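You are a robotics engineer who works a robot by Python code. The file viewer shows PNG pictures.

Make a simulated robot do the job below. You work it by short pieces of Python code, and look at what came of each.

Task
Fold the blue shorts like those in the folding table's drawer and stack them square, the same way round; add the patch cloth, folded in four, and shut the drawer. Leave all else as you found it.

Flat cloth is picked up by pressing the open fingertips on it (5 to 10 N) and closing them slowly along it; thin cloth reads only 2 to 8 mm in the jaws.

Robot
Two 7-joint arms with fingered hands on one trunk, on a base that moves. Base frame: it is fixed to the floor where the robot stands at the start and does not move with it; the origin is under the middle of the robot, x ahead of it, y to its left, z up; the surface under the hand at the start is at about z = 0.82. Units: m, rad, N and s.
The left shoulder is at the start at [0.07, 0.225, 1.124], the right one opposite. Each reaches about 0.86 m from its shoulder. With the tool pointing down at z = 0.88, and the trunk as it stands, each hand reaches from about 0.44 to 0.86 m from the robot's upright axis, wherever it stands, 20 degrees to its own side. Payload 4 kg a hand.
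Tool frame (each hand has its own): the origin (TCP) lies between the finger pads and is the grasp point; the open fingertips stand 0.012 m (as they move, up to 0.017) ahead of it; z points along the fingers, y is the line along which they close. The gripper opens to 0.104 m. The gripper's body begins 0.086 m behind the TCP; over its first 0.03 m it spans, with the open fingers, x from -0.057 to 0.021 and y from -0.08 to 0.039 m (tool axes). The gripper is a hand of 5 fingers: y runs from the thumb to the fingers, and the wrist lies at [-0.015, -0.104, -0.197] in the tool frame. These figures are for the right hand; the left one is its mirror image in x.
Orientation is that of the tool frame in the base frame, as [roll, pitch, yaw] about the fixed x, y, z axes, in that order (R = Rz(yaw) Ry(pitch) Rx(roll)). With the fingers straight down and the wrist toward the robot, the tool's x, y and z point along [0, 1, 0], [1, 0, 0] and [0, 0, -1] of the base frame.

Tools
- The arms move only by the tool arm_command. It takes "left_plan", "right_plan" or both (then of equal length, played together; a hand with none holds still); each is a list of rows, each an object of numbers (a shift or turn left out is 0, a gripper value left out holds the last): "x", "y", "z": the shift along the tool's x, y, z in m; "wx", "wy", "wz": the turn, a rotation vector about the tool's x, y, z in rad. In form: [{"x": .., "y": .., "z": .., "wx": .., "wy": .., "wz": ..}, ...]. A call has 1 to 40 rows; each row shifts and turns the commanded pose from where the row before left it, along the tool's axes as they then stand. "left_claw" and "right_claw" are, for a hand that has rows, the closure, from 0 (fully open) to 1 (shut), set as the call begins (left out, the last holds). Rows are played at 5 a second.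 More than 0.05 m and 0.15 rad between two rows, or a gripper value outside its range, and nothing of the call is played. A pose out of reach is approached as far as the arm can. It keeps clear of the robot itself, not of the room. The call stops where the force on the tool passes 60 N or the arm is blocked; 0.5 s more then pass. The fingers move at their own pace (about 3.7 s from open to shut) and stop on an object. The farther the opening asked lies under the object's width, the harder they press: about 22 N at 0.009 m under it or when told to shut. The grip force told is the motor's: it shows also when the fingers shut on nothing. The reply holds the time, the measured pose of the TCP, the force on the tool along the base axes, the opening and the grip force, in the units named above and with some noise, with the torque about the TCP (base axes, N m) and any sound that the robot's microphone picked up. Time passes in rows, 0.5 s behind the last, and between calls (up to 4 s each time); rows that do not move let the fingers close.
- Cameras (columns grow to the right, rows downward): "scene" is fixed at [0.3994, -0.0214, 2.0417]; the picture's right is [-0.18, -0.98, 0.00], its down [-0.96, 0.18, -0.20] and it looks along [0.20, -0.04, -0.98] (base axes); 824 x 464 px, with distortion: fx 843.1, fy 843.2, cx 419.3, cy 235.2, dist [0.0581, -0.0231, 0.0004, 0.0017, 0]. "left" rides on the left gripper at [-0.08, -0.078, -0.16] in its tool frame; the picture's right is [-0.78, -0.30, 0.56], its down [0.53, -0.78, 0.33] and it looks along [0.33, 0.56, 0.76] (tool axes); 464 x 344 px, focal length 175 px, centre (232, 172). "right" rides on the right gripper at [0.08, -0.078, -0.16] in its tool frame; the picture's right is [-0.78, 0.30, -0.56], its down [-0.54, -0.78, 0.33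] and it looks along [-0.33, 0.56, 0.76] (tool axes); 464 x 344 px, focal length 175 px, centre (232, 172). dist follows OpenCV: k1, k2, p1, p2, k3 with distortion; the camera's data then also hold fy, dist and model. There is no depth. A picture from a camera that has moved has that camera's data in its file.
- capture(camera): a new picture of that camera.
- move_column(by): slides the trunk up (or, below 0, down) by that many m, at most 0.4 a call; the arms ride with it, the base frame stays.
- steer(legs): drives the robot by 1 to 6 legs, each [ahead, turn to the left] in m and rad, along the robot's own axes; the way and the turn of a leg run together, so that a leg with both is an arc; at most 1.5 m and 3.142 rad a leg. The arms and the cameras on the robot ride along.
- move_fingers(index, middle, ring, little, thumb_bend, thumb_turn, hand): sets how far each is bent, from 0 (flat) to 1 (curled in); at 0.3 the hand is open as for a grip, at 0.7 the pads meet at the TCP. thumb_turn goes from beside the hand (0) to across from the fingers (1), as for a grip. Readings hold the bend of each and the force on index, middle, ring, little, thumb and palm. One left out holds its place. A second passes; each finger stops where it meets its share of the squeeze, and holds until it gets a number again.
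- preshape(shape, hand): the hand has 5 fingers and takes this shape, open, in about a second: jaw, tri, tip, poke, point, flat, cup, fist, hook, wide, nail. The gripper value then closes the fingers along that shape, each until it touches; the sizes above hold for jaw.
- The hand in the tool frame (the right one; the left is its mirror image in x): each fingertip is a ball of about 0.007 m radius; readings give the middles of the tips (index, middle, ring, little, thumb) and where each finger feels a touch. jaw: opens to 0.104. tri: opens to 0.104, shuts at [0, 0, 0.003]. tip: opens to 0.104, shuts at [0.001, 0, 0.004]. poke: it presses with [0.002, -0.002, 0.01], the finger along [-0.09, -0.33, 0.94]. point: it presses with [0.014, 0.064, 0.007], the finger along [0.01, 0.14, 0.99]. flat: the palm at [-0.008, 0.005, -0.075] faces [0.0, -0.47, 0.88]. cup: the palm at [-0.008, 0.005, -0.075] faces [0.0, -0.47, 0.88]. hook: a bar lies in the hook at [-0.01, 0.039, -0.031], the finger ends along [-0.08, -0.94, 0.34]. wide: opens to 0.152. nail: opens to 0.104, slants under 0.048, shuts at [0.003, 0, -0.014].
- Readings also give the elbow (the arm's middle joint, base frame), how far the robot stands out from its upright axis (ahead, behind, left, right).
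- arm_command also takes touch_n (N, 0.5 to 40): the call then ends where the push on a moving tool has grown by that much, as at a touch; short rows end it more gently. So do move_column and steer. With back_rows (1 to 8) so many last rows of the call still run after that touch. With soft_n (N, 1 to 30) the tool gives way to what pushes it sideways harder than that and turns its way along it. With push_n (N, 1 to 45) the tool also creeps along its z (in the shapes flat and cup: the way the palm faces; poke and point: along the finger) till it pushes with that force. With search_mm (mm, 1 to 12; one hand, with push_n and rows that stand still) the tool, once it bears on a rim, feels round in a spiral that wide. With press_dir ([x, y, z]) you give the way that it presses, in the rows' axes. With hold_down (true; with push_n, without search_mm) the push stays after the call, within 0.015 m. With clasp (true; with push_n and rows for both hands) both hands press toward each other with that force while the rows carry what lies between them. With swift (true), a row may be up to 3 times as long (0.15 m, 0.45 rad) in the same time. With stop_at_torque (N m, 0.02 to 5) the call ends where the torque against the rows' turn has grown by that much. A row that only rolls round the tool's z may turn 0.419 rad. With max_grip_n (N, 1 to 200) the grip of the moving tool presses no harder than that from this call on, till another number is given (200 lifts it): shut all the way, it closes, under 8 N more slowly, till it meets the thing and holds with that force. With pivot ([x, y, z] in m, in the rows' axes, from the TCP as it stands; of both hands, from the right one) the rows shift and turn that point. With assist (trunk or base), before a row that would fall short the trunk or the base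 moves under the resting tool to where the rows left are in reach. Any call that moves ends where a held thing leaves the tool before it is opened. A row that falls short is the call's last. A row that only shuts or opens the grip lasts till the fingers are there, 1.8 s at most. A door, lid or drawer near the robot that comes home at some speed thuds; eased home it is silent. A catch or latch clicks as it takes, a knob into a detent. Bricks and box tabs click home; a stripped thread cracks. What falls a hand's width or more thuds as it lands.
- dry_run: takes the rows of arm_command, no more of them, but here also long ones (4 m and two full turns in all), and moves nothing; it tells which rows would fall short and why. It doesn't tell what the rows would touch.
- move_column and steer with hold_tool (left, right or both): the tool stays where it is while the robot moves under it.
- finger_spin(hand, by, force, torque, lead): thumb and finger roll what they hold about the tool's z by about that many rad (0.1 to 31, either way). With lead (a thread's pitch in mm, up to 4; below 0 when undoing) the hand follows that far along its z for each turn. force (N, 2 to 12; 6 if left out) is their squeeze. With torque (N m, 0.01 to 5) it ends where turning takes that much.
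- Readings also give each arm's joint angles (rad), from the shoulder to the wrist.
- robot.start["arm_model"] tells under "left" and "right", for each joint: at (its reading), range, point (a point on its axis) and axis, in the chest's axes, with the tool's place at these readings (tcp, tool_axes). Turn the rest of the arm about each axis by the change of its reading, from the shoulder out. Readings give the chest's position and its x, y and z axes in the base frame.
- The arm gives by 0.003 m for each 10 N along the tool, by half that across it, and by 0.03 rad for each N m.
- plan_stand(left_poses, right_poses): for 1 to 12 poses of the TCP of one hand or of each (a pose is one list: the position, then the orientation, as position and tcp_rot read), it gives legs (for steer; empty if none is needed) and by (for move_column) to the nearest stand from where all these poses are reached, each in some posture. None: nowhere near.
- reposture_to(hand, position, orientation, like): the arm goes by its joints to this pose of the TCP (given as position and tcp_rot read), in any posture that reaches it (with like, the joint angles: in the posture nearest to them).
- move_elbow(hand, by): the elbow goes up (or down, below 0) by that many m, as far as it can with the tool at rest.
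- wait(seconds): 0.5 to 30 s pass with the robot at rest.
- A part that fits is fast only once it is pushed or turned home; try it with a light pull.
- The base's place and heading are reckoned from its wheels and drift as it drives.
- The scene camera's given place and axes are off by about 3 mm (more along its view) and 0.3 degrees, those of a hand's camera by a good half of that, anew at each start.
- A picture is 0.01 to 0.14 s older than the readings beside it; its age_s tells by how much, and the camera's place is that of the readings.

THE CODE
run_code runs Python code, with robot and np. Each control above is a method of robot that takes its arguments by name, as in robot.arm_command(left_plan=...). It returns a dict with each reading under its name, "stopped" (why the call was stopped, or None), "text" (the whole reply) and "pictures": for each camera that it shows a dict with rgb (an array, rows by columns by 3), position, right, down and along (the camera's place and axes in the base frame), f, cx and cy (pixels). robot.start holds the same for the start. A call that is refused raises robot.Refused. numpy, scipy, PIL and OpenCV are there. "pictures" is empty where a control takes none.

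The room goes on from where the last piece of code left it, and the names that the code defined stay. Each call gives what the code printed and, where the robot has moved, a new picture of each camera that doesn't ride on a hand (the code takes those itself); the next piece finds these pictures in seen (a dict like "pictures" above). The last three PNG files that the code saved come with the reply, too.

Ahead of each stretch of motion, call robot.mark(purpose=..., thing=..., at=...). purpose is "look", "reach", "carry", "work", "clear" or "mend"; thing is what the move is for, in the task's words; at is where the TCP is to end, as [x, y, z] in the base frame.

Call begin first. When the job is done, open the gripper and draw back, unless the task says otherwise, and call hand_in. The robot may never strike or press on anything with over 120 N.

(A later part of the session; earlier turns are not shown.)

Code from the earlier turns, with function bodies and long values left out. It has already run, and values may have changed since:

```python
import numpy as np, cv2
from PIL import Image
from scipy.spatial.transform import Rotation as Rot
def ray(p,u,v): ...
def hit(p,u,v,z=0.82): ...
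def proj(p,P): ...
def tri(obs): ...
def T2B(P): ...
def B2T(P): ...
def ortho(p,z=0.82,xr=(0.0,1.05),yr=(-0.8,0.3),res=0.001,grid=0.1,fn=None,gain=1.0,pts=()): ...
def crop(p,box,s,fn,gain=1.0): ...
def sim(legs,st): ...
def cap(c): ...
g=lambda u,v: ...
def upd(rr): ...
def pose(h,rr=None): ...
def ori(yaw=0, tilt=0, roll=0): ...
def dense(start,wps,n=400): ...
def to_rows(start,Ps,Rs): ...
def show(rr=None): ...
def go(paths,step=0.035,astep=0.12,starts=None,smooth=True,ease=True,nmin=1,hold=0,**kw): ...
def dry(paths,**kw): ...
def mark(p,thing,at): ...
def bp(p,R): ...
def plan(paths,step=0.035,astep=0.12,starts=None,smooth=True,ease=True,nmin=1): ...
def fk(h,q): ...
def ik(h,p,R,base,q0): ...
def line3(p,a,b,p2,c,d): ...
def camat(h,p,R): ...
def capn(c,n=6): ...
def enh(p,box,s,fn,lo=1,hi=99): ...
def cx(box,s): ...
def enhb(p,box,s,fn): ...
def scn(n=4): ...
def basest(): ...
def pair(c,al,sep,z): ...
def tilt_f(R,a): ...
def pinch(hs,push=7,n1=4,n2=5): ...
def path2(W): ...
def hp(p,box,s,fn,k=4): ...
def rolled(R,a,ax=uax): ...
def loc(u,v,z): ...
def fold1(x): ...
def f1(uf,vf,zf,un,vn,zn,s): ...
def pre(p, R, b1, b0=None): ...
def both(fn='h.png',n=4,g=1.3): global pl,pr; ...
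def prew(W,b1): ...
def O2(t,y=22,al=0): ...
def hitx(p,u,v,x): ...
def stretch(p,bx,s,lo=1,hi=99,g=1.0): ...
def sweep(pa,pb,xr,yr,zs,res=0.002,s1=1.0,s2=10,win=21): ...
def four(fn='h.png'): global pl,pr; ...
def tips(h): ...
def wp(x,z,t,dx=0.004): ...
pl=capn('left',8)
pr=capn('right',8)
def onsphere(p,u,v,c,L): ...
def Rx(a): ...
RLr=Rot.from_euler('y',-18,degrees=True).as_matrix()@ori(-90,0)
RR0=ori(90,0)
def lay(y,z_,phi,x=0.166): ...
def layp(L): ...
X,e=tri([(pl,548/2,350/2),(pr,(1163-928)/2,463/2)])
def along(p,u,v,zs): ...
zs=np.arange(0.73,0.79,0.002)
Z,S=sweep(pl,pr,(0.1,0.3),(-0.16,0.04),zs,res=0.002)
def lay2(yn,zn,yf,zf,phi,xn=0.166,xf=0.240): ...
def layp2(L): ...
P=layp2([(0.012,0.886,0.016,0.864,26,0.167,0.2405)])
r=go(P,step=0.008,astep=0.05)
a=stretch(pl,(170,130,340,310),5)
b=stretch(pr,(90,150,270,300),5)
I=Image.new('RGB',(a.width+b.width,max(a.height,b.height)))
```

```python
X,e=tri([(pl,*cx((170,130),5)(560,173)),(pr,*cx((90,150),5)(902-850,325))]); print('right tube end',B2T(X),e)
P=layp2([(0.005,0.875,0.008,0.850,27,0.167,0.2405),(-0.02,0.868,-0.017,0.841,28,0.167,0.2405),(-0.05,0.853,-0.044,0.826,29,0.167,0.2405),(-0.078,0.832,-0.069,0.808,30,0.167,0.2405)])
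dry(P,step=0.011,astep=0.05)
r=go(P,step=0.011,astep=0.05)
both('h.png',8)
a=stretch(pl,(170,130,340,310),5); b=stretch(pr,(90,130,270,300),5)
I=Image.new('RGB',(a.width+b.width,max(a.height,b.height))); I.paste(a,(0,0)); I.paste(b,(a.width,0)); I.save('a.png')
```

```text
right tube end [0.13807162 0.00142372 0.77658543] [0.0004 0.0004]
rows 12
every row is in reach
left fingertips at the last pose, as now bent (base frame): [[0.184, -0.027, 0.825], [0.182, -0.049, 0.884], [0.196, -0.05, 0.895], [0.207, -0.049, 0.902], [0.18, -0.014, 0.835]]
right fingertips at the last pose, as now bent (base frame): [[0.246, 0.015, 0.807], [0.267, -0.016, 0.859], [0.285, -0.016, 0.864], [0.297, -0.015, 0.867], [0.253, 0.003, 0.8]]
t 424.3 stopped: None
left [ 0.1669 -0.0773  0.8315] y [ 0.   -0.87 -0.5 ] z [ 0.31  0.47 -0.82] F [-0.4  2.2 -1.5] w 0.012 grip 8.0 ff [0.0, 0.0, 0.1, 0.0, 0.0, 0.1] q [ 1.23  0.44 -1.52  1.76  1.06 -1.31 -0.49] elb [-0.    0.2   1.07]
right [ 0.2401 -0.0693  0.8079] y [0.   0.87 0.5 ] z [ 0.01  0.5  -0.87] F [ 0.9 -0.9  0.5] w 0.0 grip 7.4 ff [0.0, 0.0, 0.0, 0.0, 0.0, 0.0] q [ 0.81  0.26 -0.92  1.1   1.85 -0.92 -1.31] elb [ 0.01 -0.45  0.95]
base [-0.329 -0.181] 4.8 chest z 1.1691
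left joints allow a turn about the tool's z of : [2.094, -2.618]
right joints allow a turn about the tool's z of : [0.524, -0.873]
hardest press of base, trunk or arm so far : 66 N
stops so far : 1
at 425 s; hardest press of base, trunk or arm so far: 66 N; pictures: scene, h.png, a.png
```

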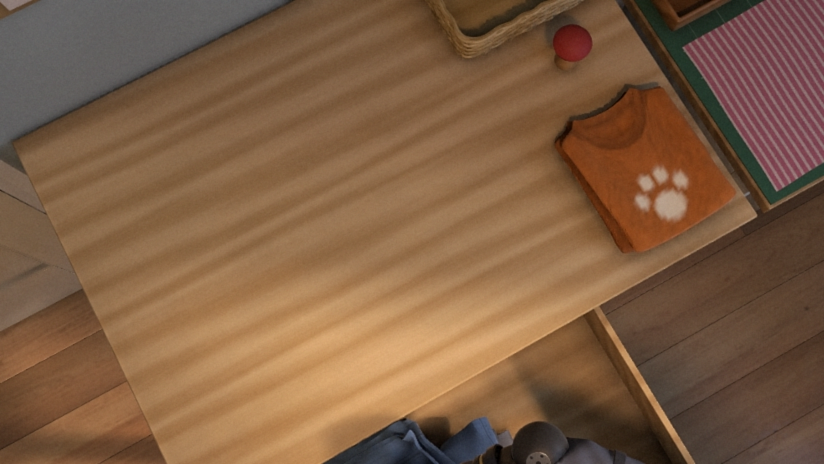

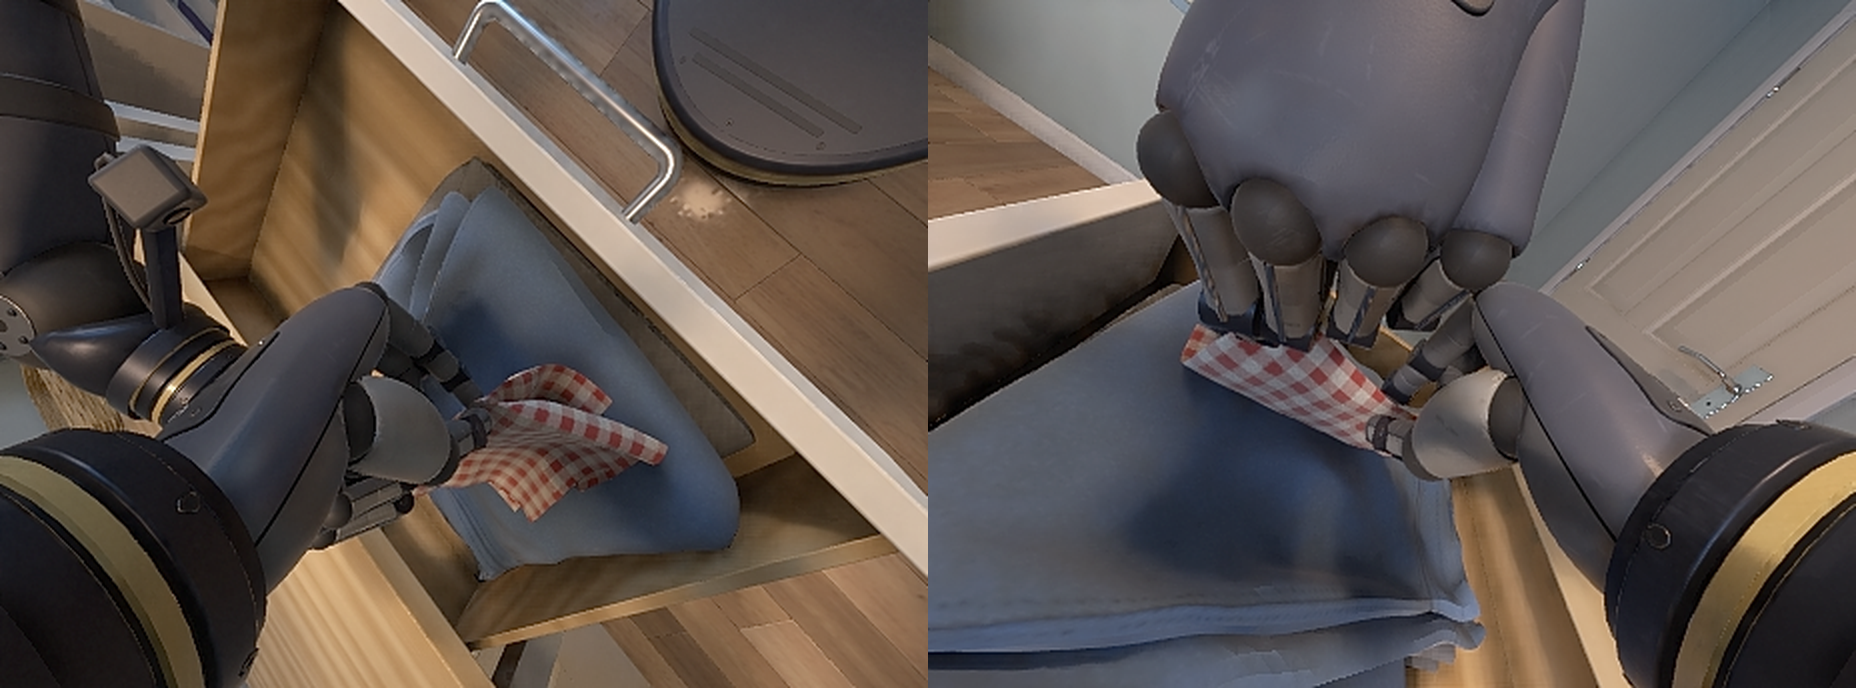

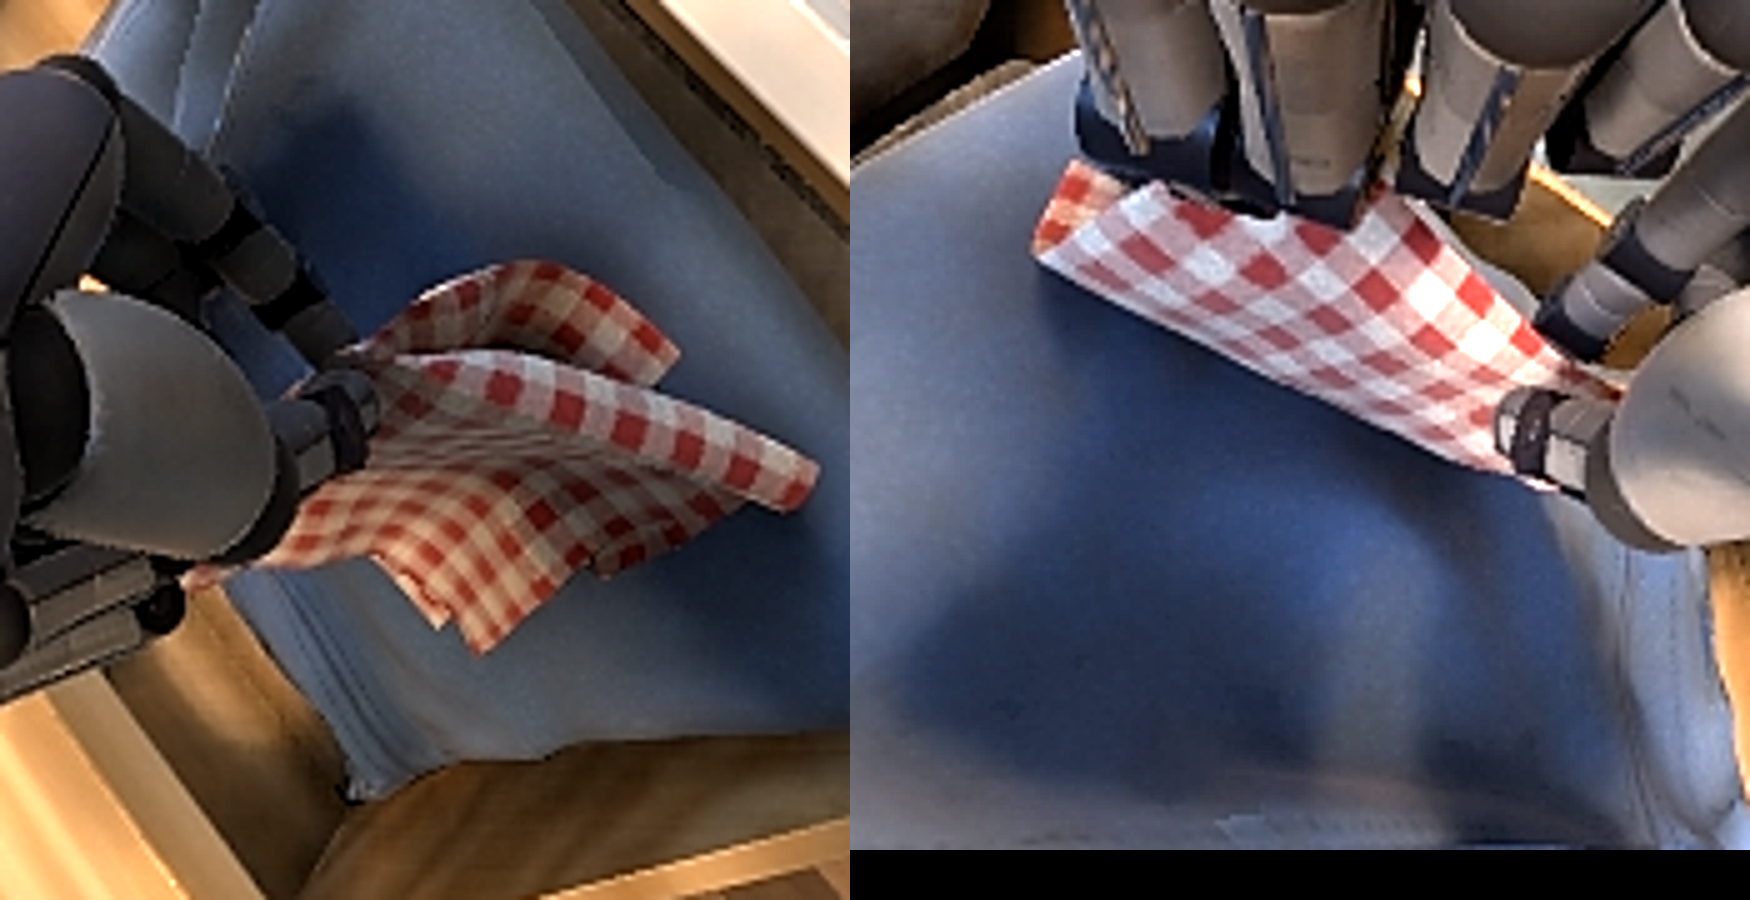

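```python
cl=cx((170,130),5)
for nm,(u,v) in {'bottom near':(675,360),'top near':(810,485),'top far outer':(480,652),'top far inner':(603,578),'bottom far':(440,625)}.items():
    print(nm, along(pl,*cl(u,v),[0.75,0.76,0.77,0.78]).tolist())
```

```text
bottom near [[0.14, -0.023, 0.75], [0.136, -0.025, 0.76], [0.132, -0.027, 0.77], [0.127, -0.029, 0.78]]
top near [[0.136, 0.022, 0.75], [0.132, 0.017, 0.76], [0.128, 0.013, 0.77], [0.124, 0.009, 0.78]]
top far outer [[0.263, 0.022, 0.75], [0.253, 0.018, 0.76], [0.244, 0.014, 0.77], [0.234, 0.009, 0.78]]
top far inner [[0.204, 0.019, 0.75], [0.197, 0.015, 0.76], [0.19, 0.011, 0.77], [0.183, 0.007, 0.78]]
bottom far [[0.269, 0.008, 0.75], [0.259, 0.005, 0.76], [0.25, 0.001, 0.77], [0.24, -0.003, 0.78]]
at 425 s; hardest press of base, trunk or arm so far: 66 N; pictures: none, as the robot has not moved
```

```python
P=layp2([(-0.108,0.812,-0.090,0.795,31,0.169,0.2425),(-0.127,0.791,-0.105,0.780,32,0.171,0.2445),(-0.136,0.776,-0.113,0.770,33,0.172,0.2455)])
dry(P,step=0.011,astep=0.05)
r=go(P,step=0.011,astep=0.05)
both('h.png',8)
a=stretch(pl,(150,130,370,320),5); b=stretch(pr,(110,130,270,300),5)
I=Image.new('RGB',(a.width+b.width,max(a.height,b.height))); I.paste(a,(0,0)); I.paste(b,(a.width,0)); I.save('a.png')
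_=ortho(pl,0.76,(0.05,0.38),(-0.25,0.1),0.0005,0.05,'o3.png',1.7)
```

```text
rows 9
every row is in reach
left fingertips at the last pose, as now bent (base frame): [[0.207, -0.081, 0.77], [0.206, -0.105, 0.826], [0.221, -0.107, 0.838], [0.231, -0.107, 0.845], [0.205, -0.068, 0.78]]
right fingertips at the last pose, as now bent (base frame): [[0.265, -0.024, 0.769], [0.287, -0.058, 0.819], [0.305, -0.058, 0.824], [0.317, -0.057, 0.826], [0.272, -0.036, 0.762]]
t 426.8 stopped: None
left [ 0.1717 -0.1361  0.7757] y [-0.   -0.84 -0.54] z [ 0.31  0.51 -0.8 ] F [-0.2  1.1 -0.1] w 0.012 grip 8.1 ff [0.0, 0.0, 0.0, 0.1, 0.1, 0.1] q [ 1.18  0.22 -1.61  1.54  0.97 -1.28 -0.44] elb [0.02 0.13 1.04]
right [ 0.2455 -0.1129  0.7703] y [0.   0.84 0.54] z [-0.01  0.54 -0.84] F [-0.1 -1.5 -0.8] w 0.0 grip 8.5 ff [0.0, 0.1, 0.0, 0.0, 0.0, 0.0] q [ 0.74  0.28 -0.83  0.96  1.94 -1.03 -1.52] elb [-0.01 -0.45  0.94]
base [-0.329 -0.181] 4.8 chest z 1.1686
left joints allow a turn about the tool's z of : [1.396, -2.443]
right joints allow a turn about the tool's z of : [0.698, -0.698]
hardest press of base, trunk or arm so far : 66 N
stops so far : 1
at 427 s; hardest press of base, trunk or arm so far: 66 N; pictures: scene, h.png, a.png, o3.png
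```

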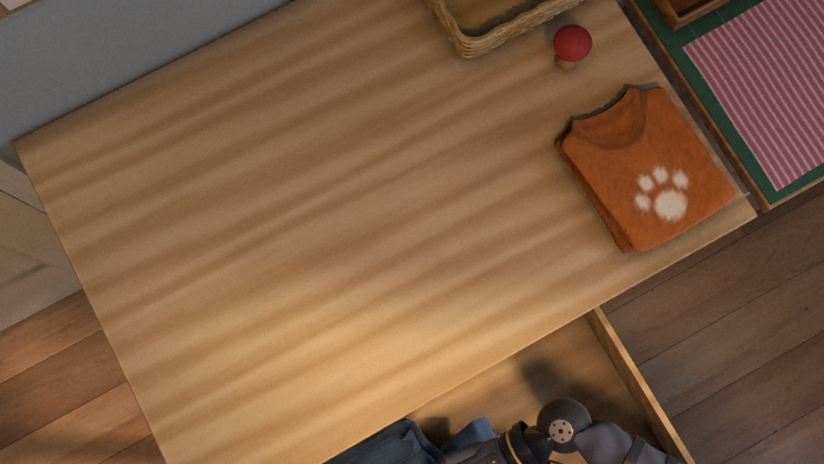

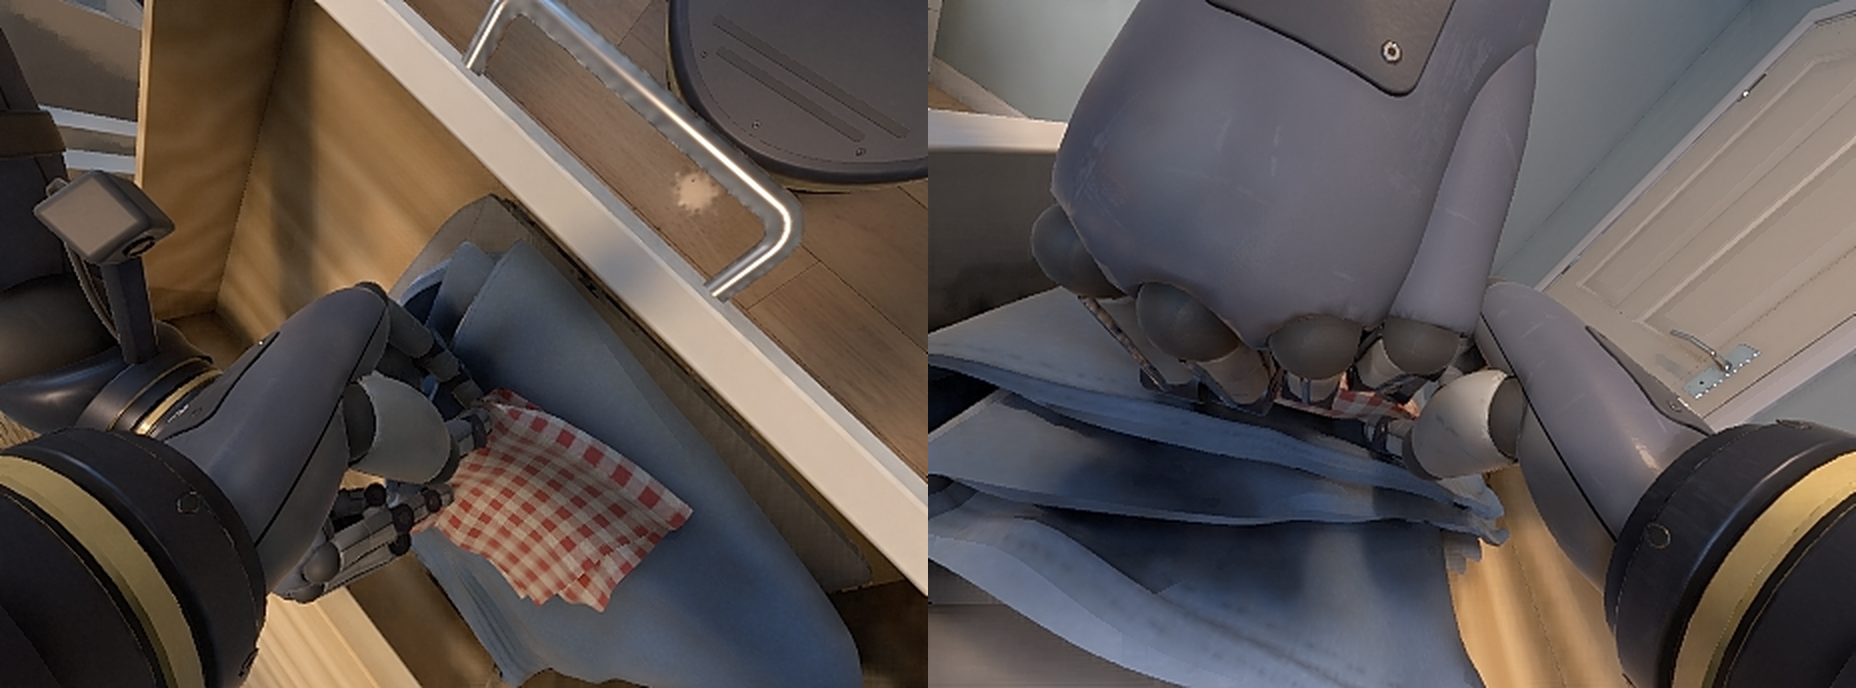

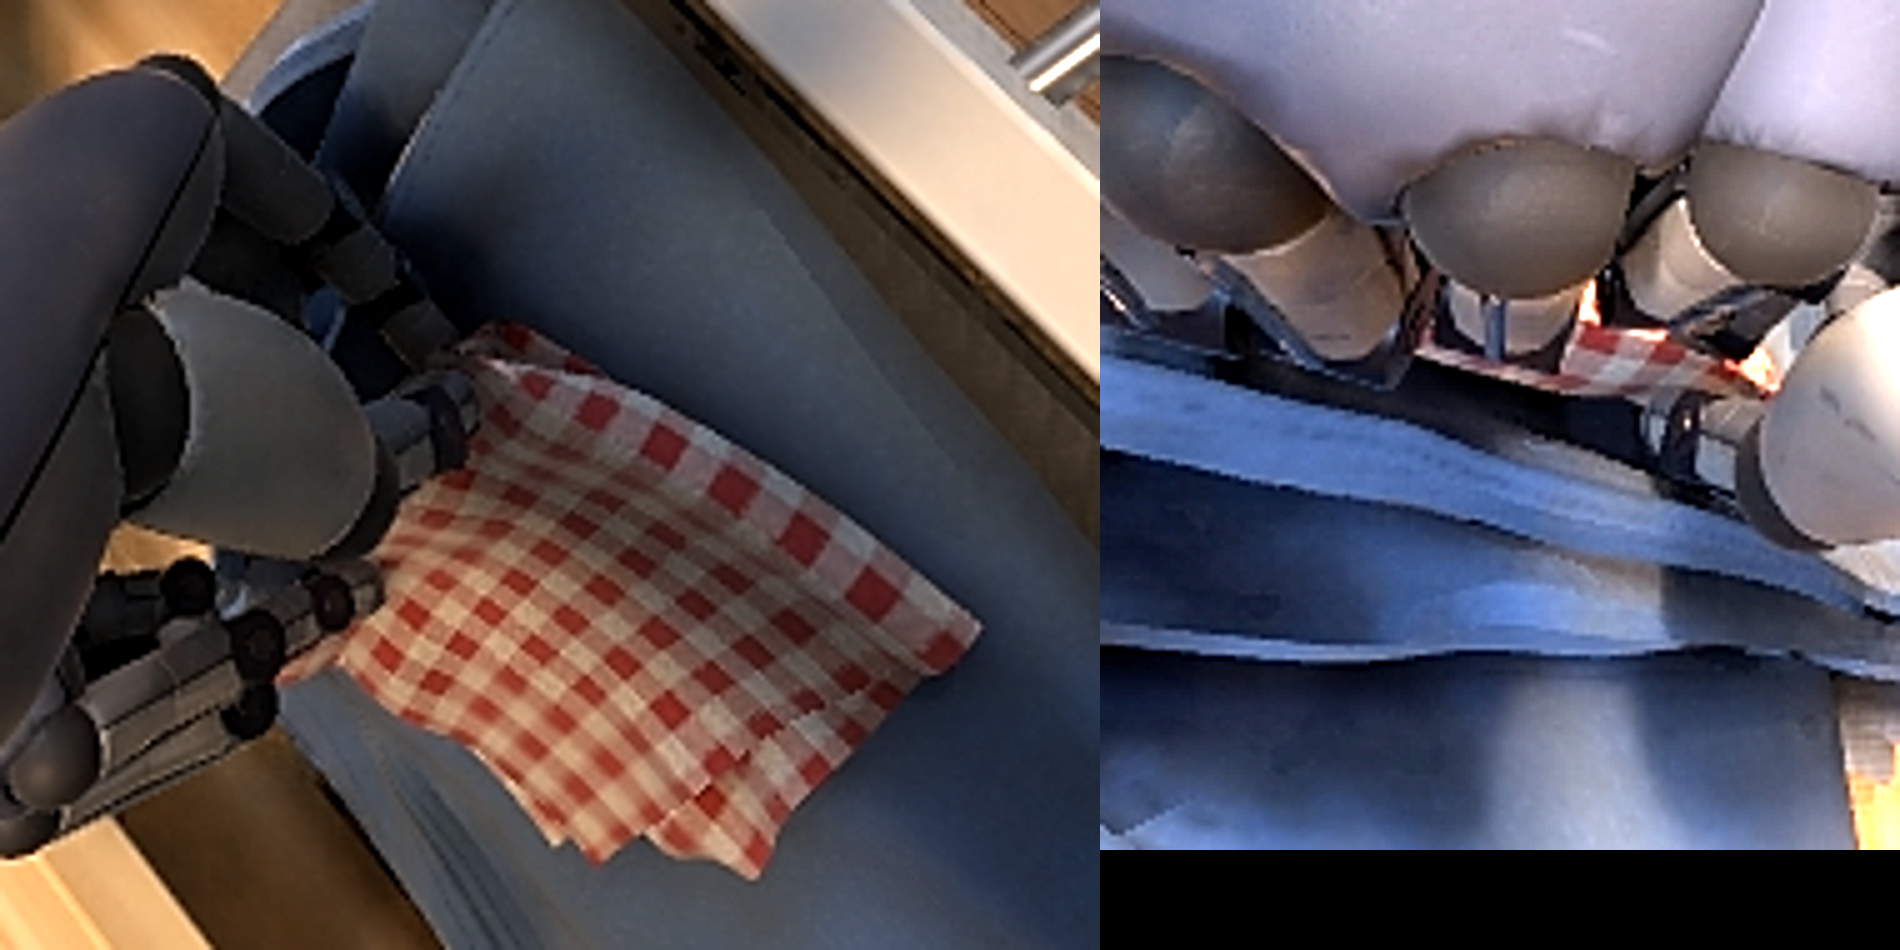

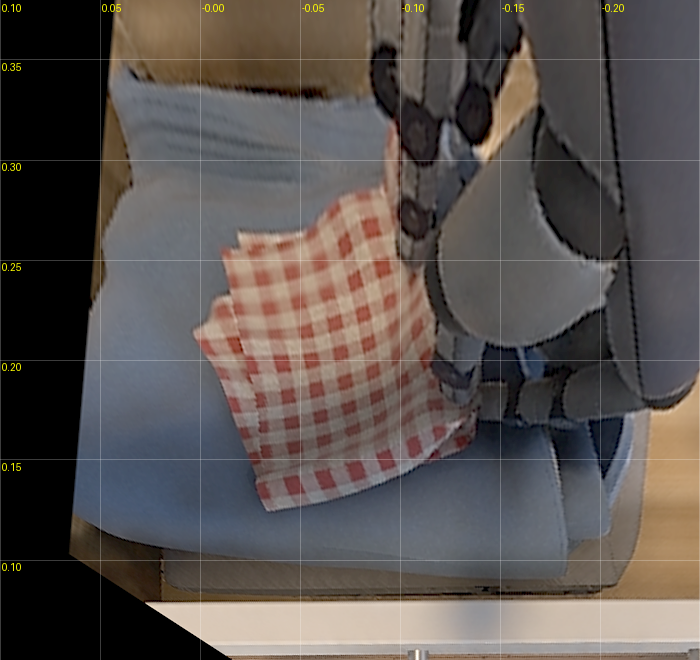

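```python
mark('clear','patch cloth',[0.2455,-0.165,0.80])
P=layp2([(-0.137,0.778,-0.114,0.773,33,0.172,0.2455)])
r=go(P,nmin=5,left_claw=0.77,right_claw=0.77)
print(tips('left')[[0,4]],tips('right')[[0,4]])
P=layp2([(-0.160,0.777,-0.137,0.772,33,0.172,0.2455),(-0.180,0.781,-0.157,0.776,33,0.172,0.2455),(-0.190,0.80,-0.170,0.797,31,0.172,0.2465)])
r=go(P,step=0.011,astep=0.05)
both('h.png',8)
a=stretch(pl,(170,150,390,344),5); b=stretch(pr,(110,130,270,300),5)
I=Image.new('RGB',(a.width+b.width,max(a.height,b.height))); I.paste(a,(0,0)); I.paste(b,(a.width,0)); I.save('a.png')
_=ortho(pl,0.76,(0.05,0.38),(-0.25,0.1),0.0005,0.05,'o3.png',1.7)
```

```text
t 428.1 stopped: None
left [ 0.1717 -0.137   0.7787] y [ 0.   -0.84 -0.55] z [ 0.31  0.52 -0.8 ] F [-1.8  0.6 -2.9] w 0.0224 grip 0.1 ff [0.0, 0.1, 0.0, 0.0, 0.0, 0.1] q [ 1.18  0.22 -1.61  1.55  0.97 -1.29 -0.44] elb [0.02 0.13 1.04]
right [ 0.2457 -0.114   0.7727] y [-0.    0.84  0.54] z [-0.    0.54 -0.84] F [-0.3 -1.8 -1.5] w 0.0232 grip 0.0 ff [0.0, 0.0, 0.0, 0.0, 0.0, 0.0] q [ 0.74  0.28 -0.82  0.98  1.94 -1.02 -1.53] elb [-0.01 -0.45  0.94]
base [-0.329 -0.181] 4.8 chest z 1.1686
left joints allow a turn about the tool's z of : [1.396, -2.443]
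right joints allow a turn about the tool's z of : [0.524, -0.698]
hardest press of base, trunk or arm so far : 66 N
stops so far : 1
[[ 0.173  -0.1504  0.7659]
 [ 0.1732 -0.1185  0.7874]] [[ 0.2463 -0.0959  0.7792]
 [ 0.2456 -0.1287  0.7585]]
t 430.2 stopped: None
left [ 0.1721 -0.1905  0.7999] y [-0.   -0.85 -0.52] z [ 0.31  0.5  -0.81] F [-3.2  0.5 -3.8] w 0.0224 grip 0.0 ff [0.0, 0.1, 0.1, 0.1, 0.0, 0.1] q [ 1.2   0.09 -1.57  1.47  0.99 -1.32 -0.41] elb [0.03 0.09 1.05]
right [ 0.2459 -0.1706  0.7971] y [0.   0.86 0.52] z [ 0.    0.52 -0.86] F [ 0.1 -2.5 -0.4] w 0.0232 grip 0.0 ff [0.1, 0.0, 0.0, 0.0, 0.0, 0.0] q [ 0.73  0.44 -0.82  1.13  1.96 -1.06 -1.44] elb [-0.02 -0.5   0.95]
base [-0.329 -0.181] 4.8 chest z 1.1684
left joints allow a turn about the tool's z of : [1.222, -2.094]
right joints allow a turn about the tool's z of : [0.698, -1.745]
hardest press of base, trunk or arm so far : 66 N
stops so far : 1
at 430 s; hardest press of base, trunk or arm so far: 66 N; pictures: scene, h.png, a.png, o3.png
```

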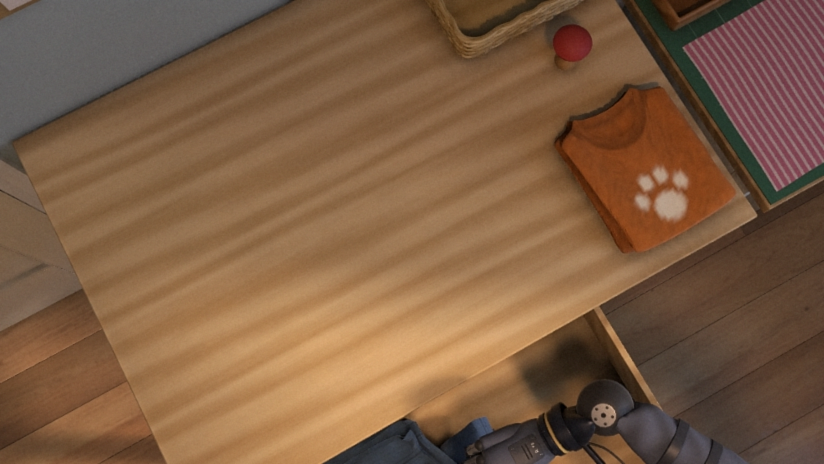

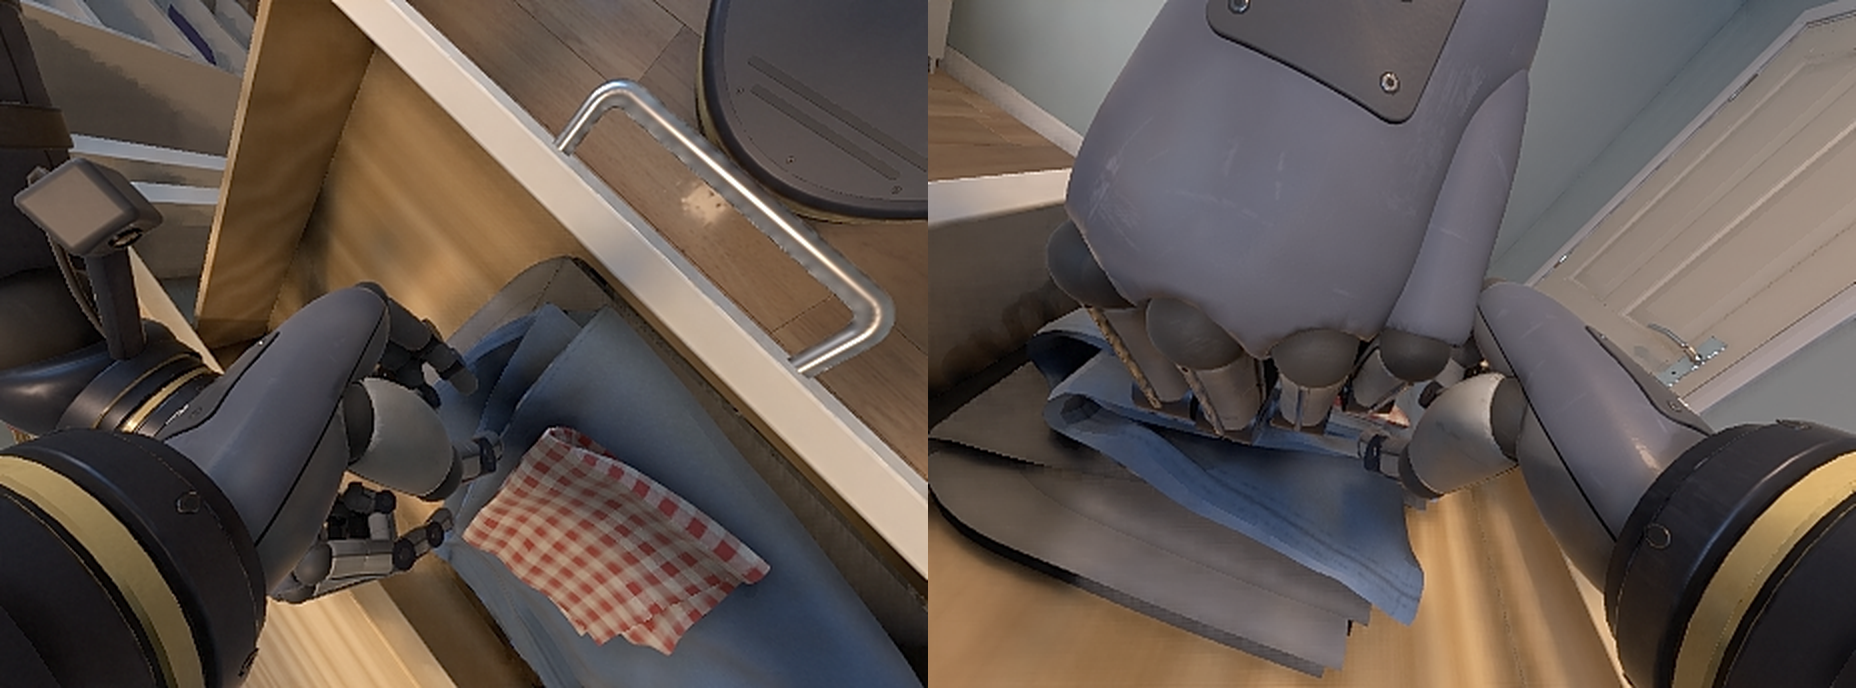

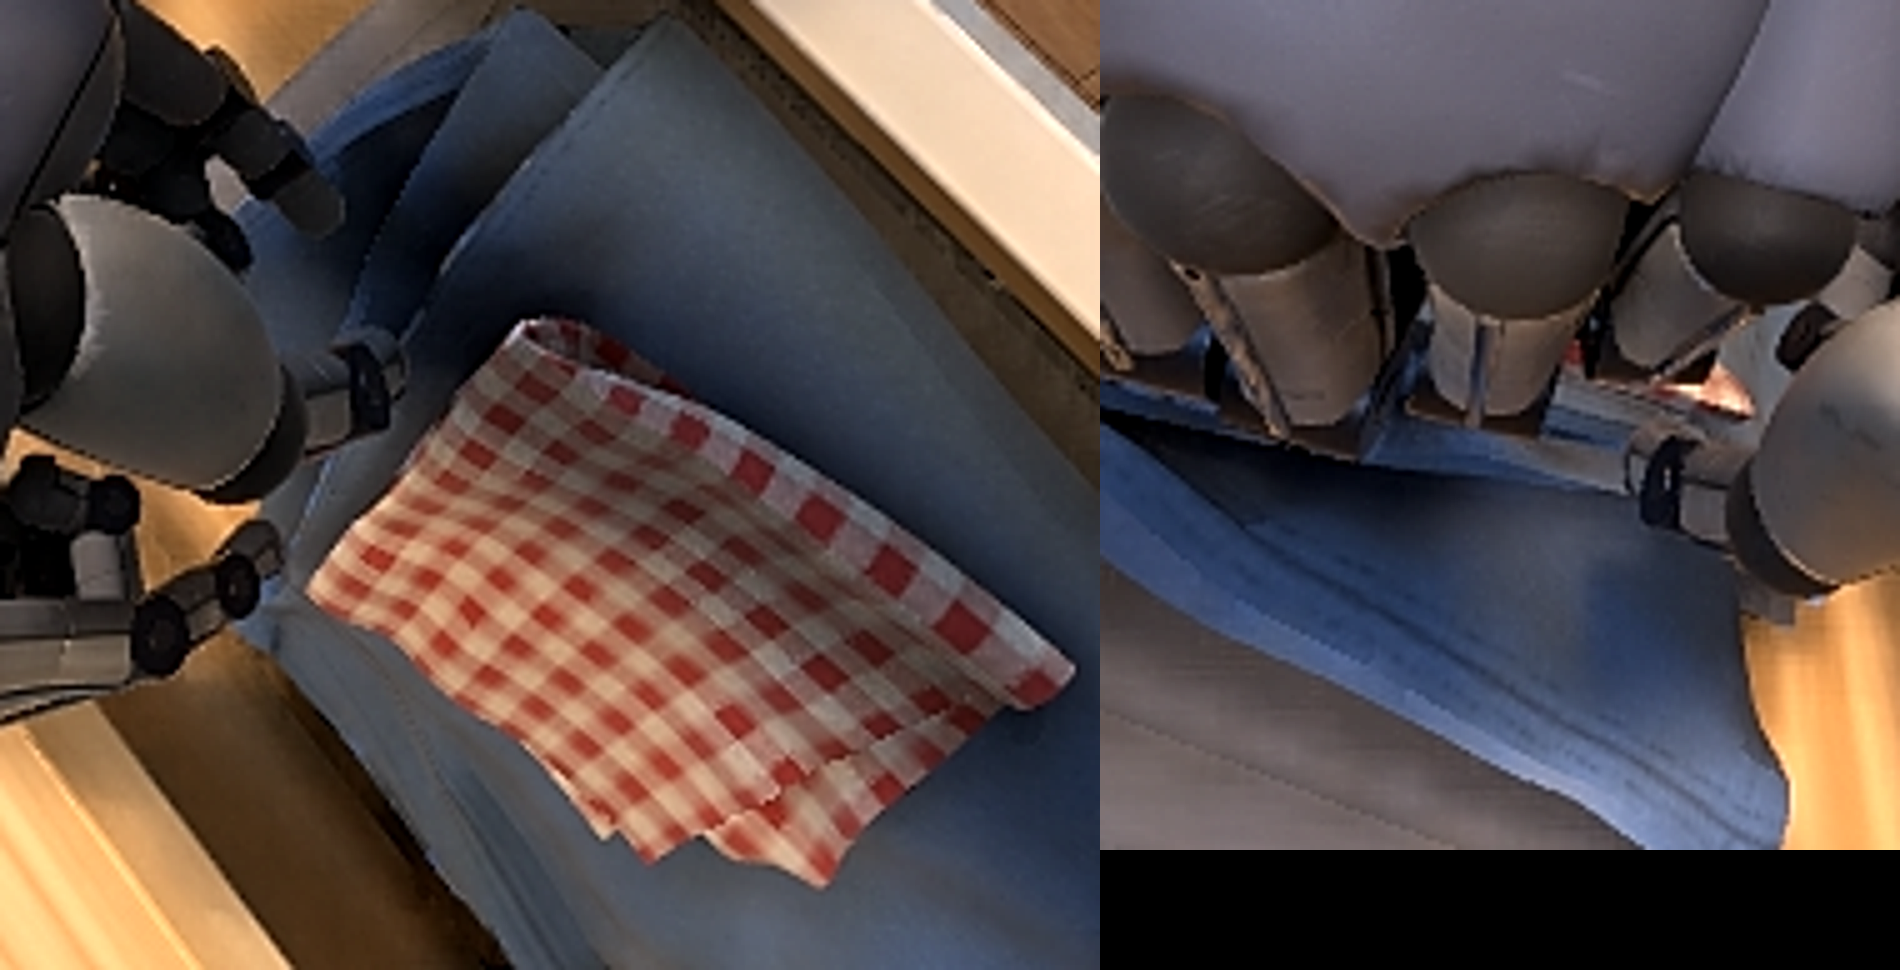

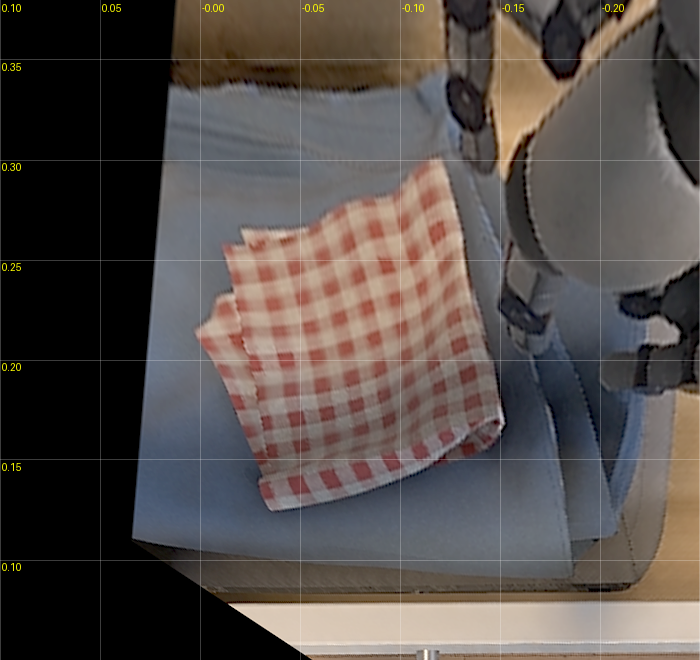

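```python
pl0,pr0=pl,pr
P={'left':[(np.array([0.165,-0.175,0.85]),Rx(25)@RLr),(np.array([0.14,-0.13,0.885]),Rx(15)@RLr)],'right':[(np.array([0.255,-0.19,0.85]),Rx(27)@RR0),(np.array([0.26,-0.21,0.885]),Rx(15)@ori(80,0))]}
dry(P,step=0.025,astep=0.08)
mark('clear','patch cloth',[0.14,-0.13,0.885])
r=go(P,step=0.025,astep=0.08)
both('h.png',8)
_=ortho(pl,0.76,(0.05,0.38),(-0.25,0.1),0.0005,0.05,'o3.png',1.7)
_=ortho(pr,0.76,(0.05,0.38),(-0.25,0.1),0.0005,0.05,'o2.png',1.7)
```

```text
rows 7
every row is in reach
left fingertips at the last pose, as now bent (base frame): [[0.18, -0.094, 0.876], [0.17, -0.089, 0.931], [0.182, -0.084, 0.945], [0.191, -0.083, 0.954], [0.168, -0.058, 0.887]]
right fingertips at the last pose, as now bent (base frame): [[0.31, -0.097, 0.886], [0.325, -0.13, 0.929], [0.343, -0.133, 0.935], [0.355, -0.133, 0.941], [0.315, -0.135, 0.877]]
t 432.1 stopped: None
left [ 0.1397 -0.13    0.8842] y [-0.   -0.97 -0.26] z [ 0.31  0.24 -0.92] F [-0.4 -0.6 -2.6] w 0.0224 grip 0.0 ff [0.0, 0.1, 0.0, 0.1, 0.0, 0.1] q [ 1.22  0.48 -1.39  1.92  1.14 -1.23 -0.4 ] elb [-0.01  0.21  1.07]
right [ 0.2598 -0.21    0.8848] y [0.17 0.95 0.26] z [ 0.    0.26 -0.96] F [0.5 0.  0.2] w 0.0232 grip 0.1 ff [0.0, 0.0, 0.0, 0.0, 0.0, 0.0] q [ 0.96  0.62 -0.97  1.42  1.71 -1.04 -0.82] elb [ 0.01 -0.55  1.02]
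base [-0.329 -0.181] 4.8 chest z 1.1675
left joints allow a turn about the tool's z of : [2.967, -2.269]
right joints allow a turn about the tool's z of : [3.491, -2.094]
hardest press of base, trunk or arm so far : 66 N
stops so far : 1
at 432 s; hardest press of base, trunk or arm so far: 66 N; pictures: scene, h.png, o3.png, o2.png
```

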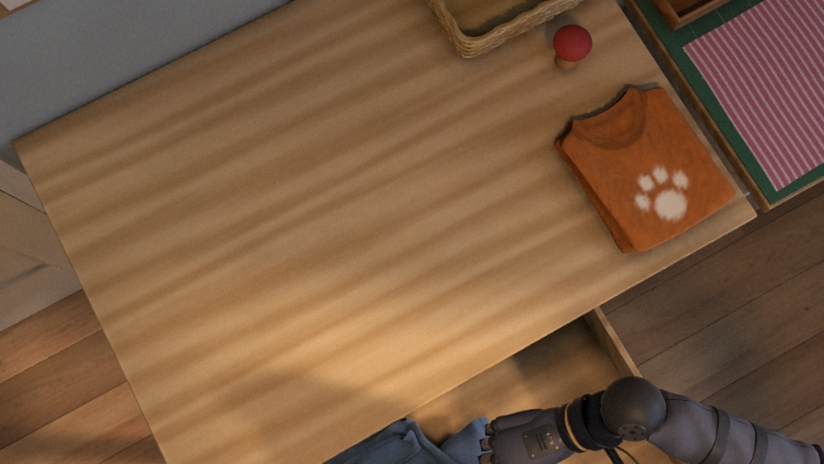

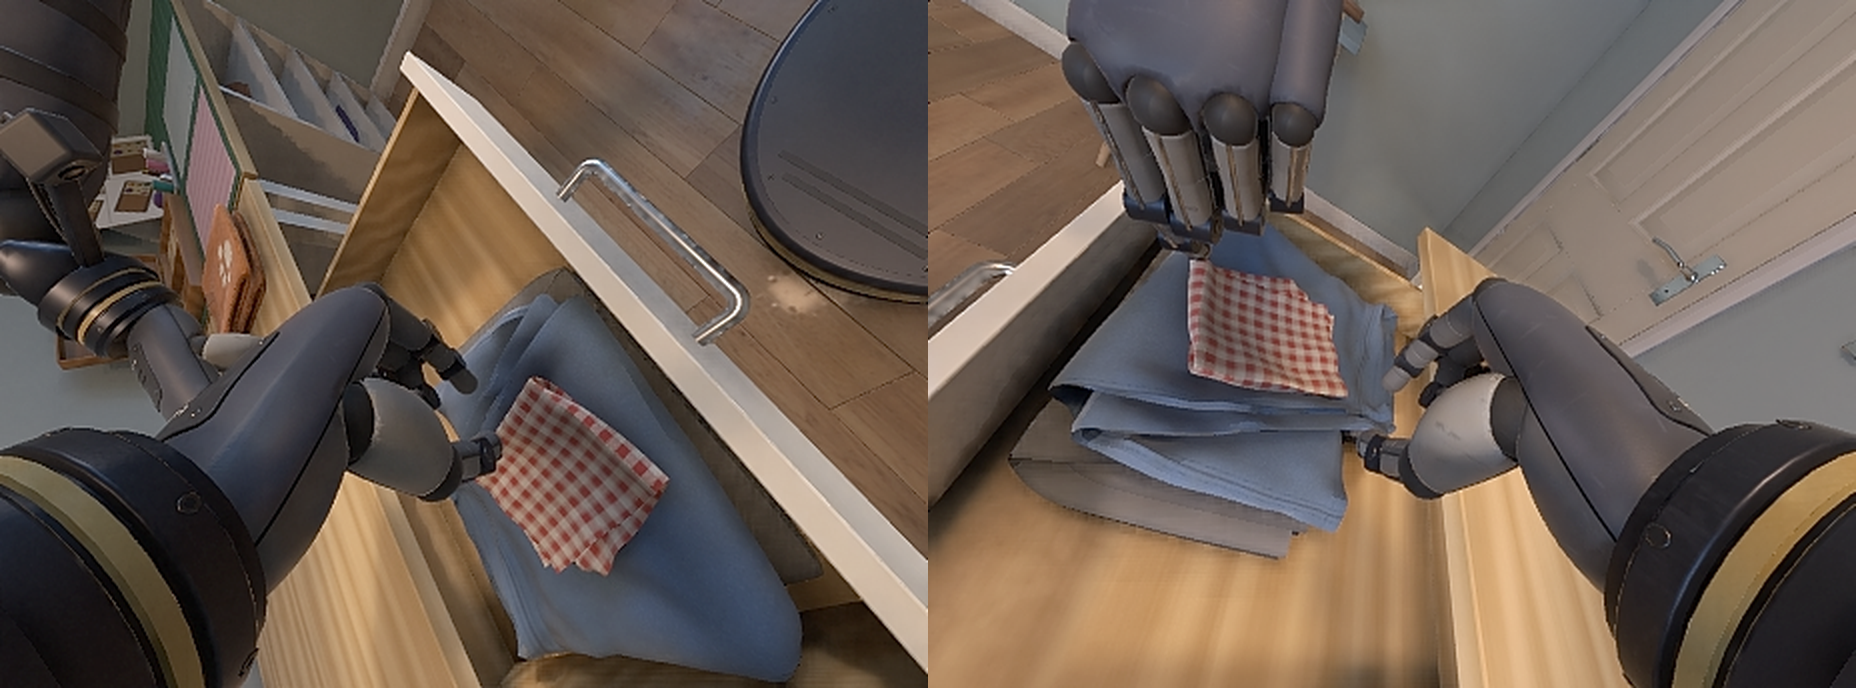

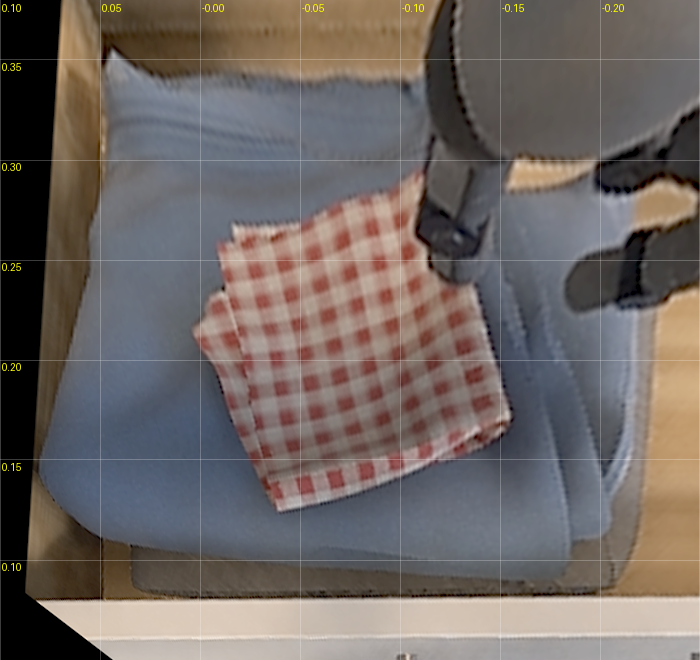

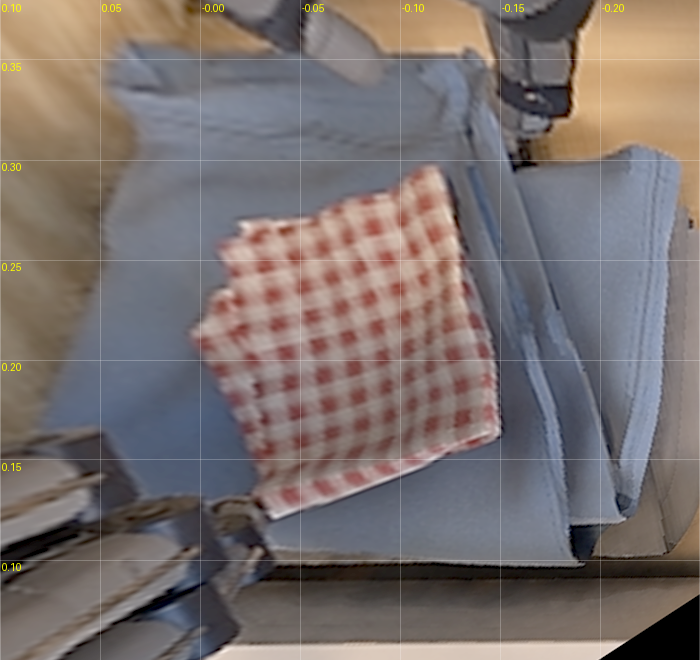

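```python
zs=np.arange(0.745,0.785,0.001)
Z,S=sweep(pl,pr,(0.11,0.31),(-0.17,0.02),zs,res=0.001,s1=1.2,s2=8,win=19)
np.set_printoptions(linewidth=200)
print('Y',np.round(0.02-0.001*np.arange(5,190,10),3))
for i in range(5,200,10):
    print(round(0.31-0.001*i,3),' '.join(('%4d'%(1000*Z[i,j]) if S[i,j]>0.7 else '   .') for j in range(5,190,10)))
a=stretch(pl,(230,175,350,300),7); b=stretch(pr,(115,115,225,210),8)
I=Image.new('RGB',(a.width+b.width,max(a.height,b.height))); I.paste(a,(0,0)); I.paste(b,(a.width,0)); I.save('a.png')
stretch(pl0,(280,270,380,335),12).save('b.png')
```

```text
Y [ 0.015  0.005 -0.005 -0.015 -0.025 -0.035 -0.045 -0.055 -0.065 -0.075 -0.085 -0.095 -0.105 -0.115 -0.125 -0.135 -0.145 -0.155 -0.165]
0.305  748    .  752  750  749  751  751  751  752  745  750  746  746    .    .    .    .    .  765
0.295  752  754  760  754  748  752  752  752  755  756  758  745  745    .    .    .    .    .    .
0.285  754  755  755  753  753  754  755  758  759  760  759  759    .    .    .    .    .    .    .
0.275  760  749  756  755  755  754  754  756  758  759  759  758    .    .    .    .    .    .    .
0.265  753  756  757  755  755  754  754  755  757  758  759  758    .    .    .    .    .    .    .
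0.255  755  756  758  756  755  754  754  754  755  756  756  756  756    .    .    .    .    .    .
0.245  751  756  758  757  755  753  753  753  754  755  755  754  754    .    .    .    .  760  758
0.235  753  758  758  757  755  753  753  753  753  753  753  753  754    .    .    .    .    .  756
0.225  759  759  759  758  756  755  753  752  752  752  752  753  755  746    .  766    .    .    .
0.215  760  760  758  757  757  755  753  752  752  752  752  753  755    .    .  766    .    .    .
0.205  760  761  757  757  757  755  753  752  752  752  752  754  769    .  765  766    .  760    .
0.195  759  761    .    .  756  755  753  752  752  752  753  755    .    .  765  766    .  761    .
0.185  775  763  761    .  756  755  754  753  753  753  754  756  759  763  765  767    .  763  763
0.175  774  760  761  757  756  756  754  753  754  754  755  757    .    .    .    .  766  765  762
0.165  773  764  759  758  757  756  755  755  755  756  757    .    .  755  771  772    .  766  761
0.155    .    .  756  758  758  757  757    .    .    .    .  765  754  755  755  774  748  754  761
0.145    .    .    .  759    .    .    .    .  767  766  766  764  755  753  752  754  757  757  761
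0.135    .    .    .    .    .    .  768  767  766  765  762  759  759  760  767  770    .  760  761
0.125    .    .    .    .    .    .  765  766  763  761  759  762  762  763  760  774  760  762  764
0.115    .    .  781    .    .    .    .  759  764  770  762  761  760  767  766  761  761  761  764
at 432 s; hardest press of base, trunk or arm so far: 66 N; pictures: a.png, b.png
```

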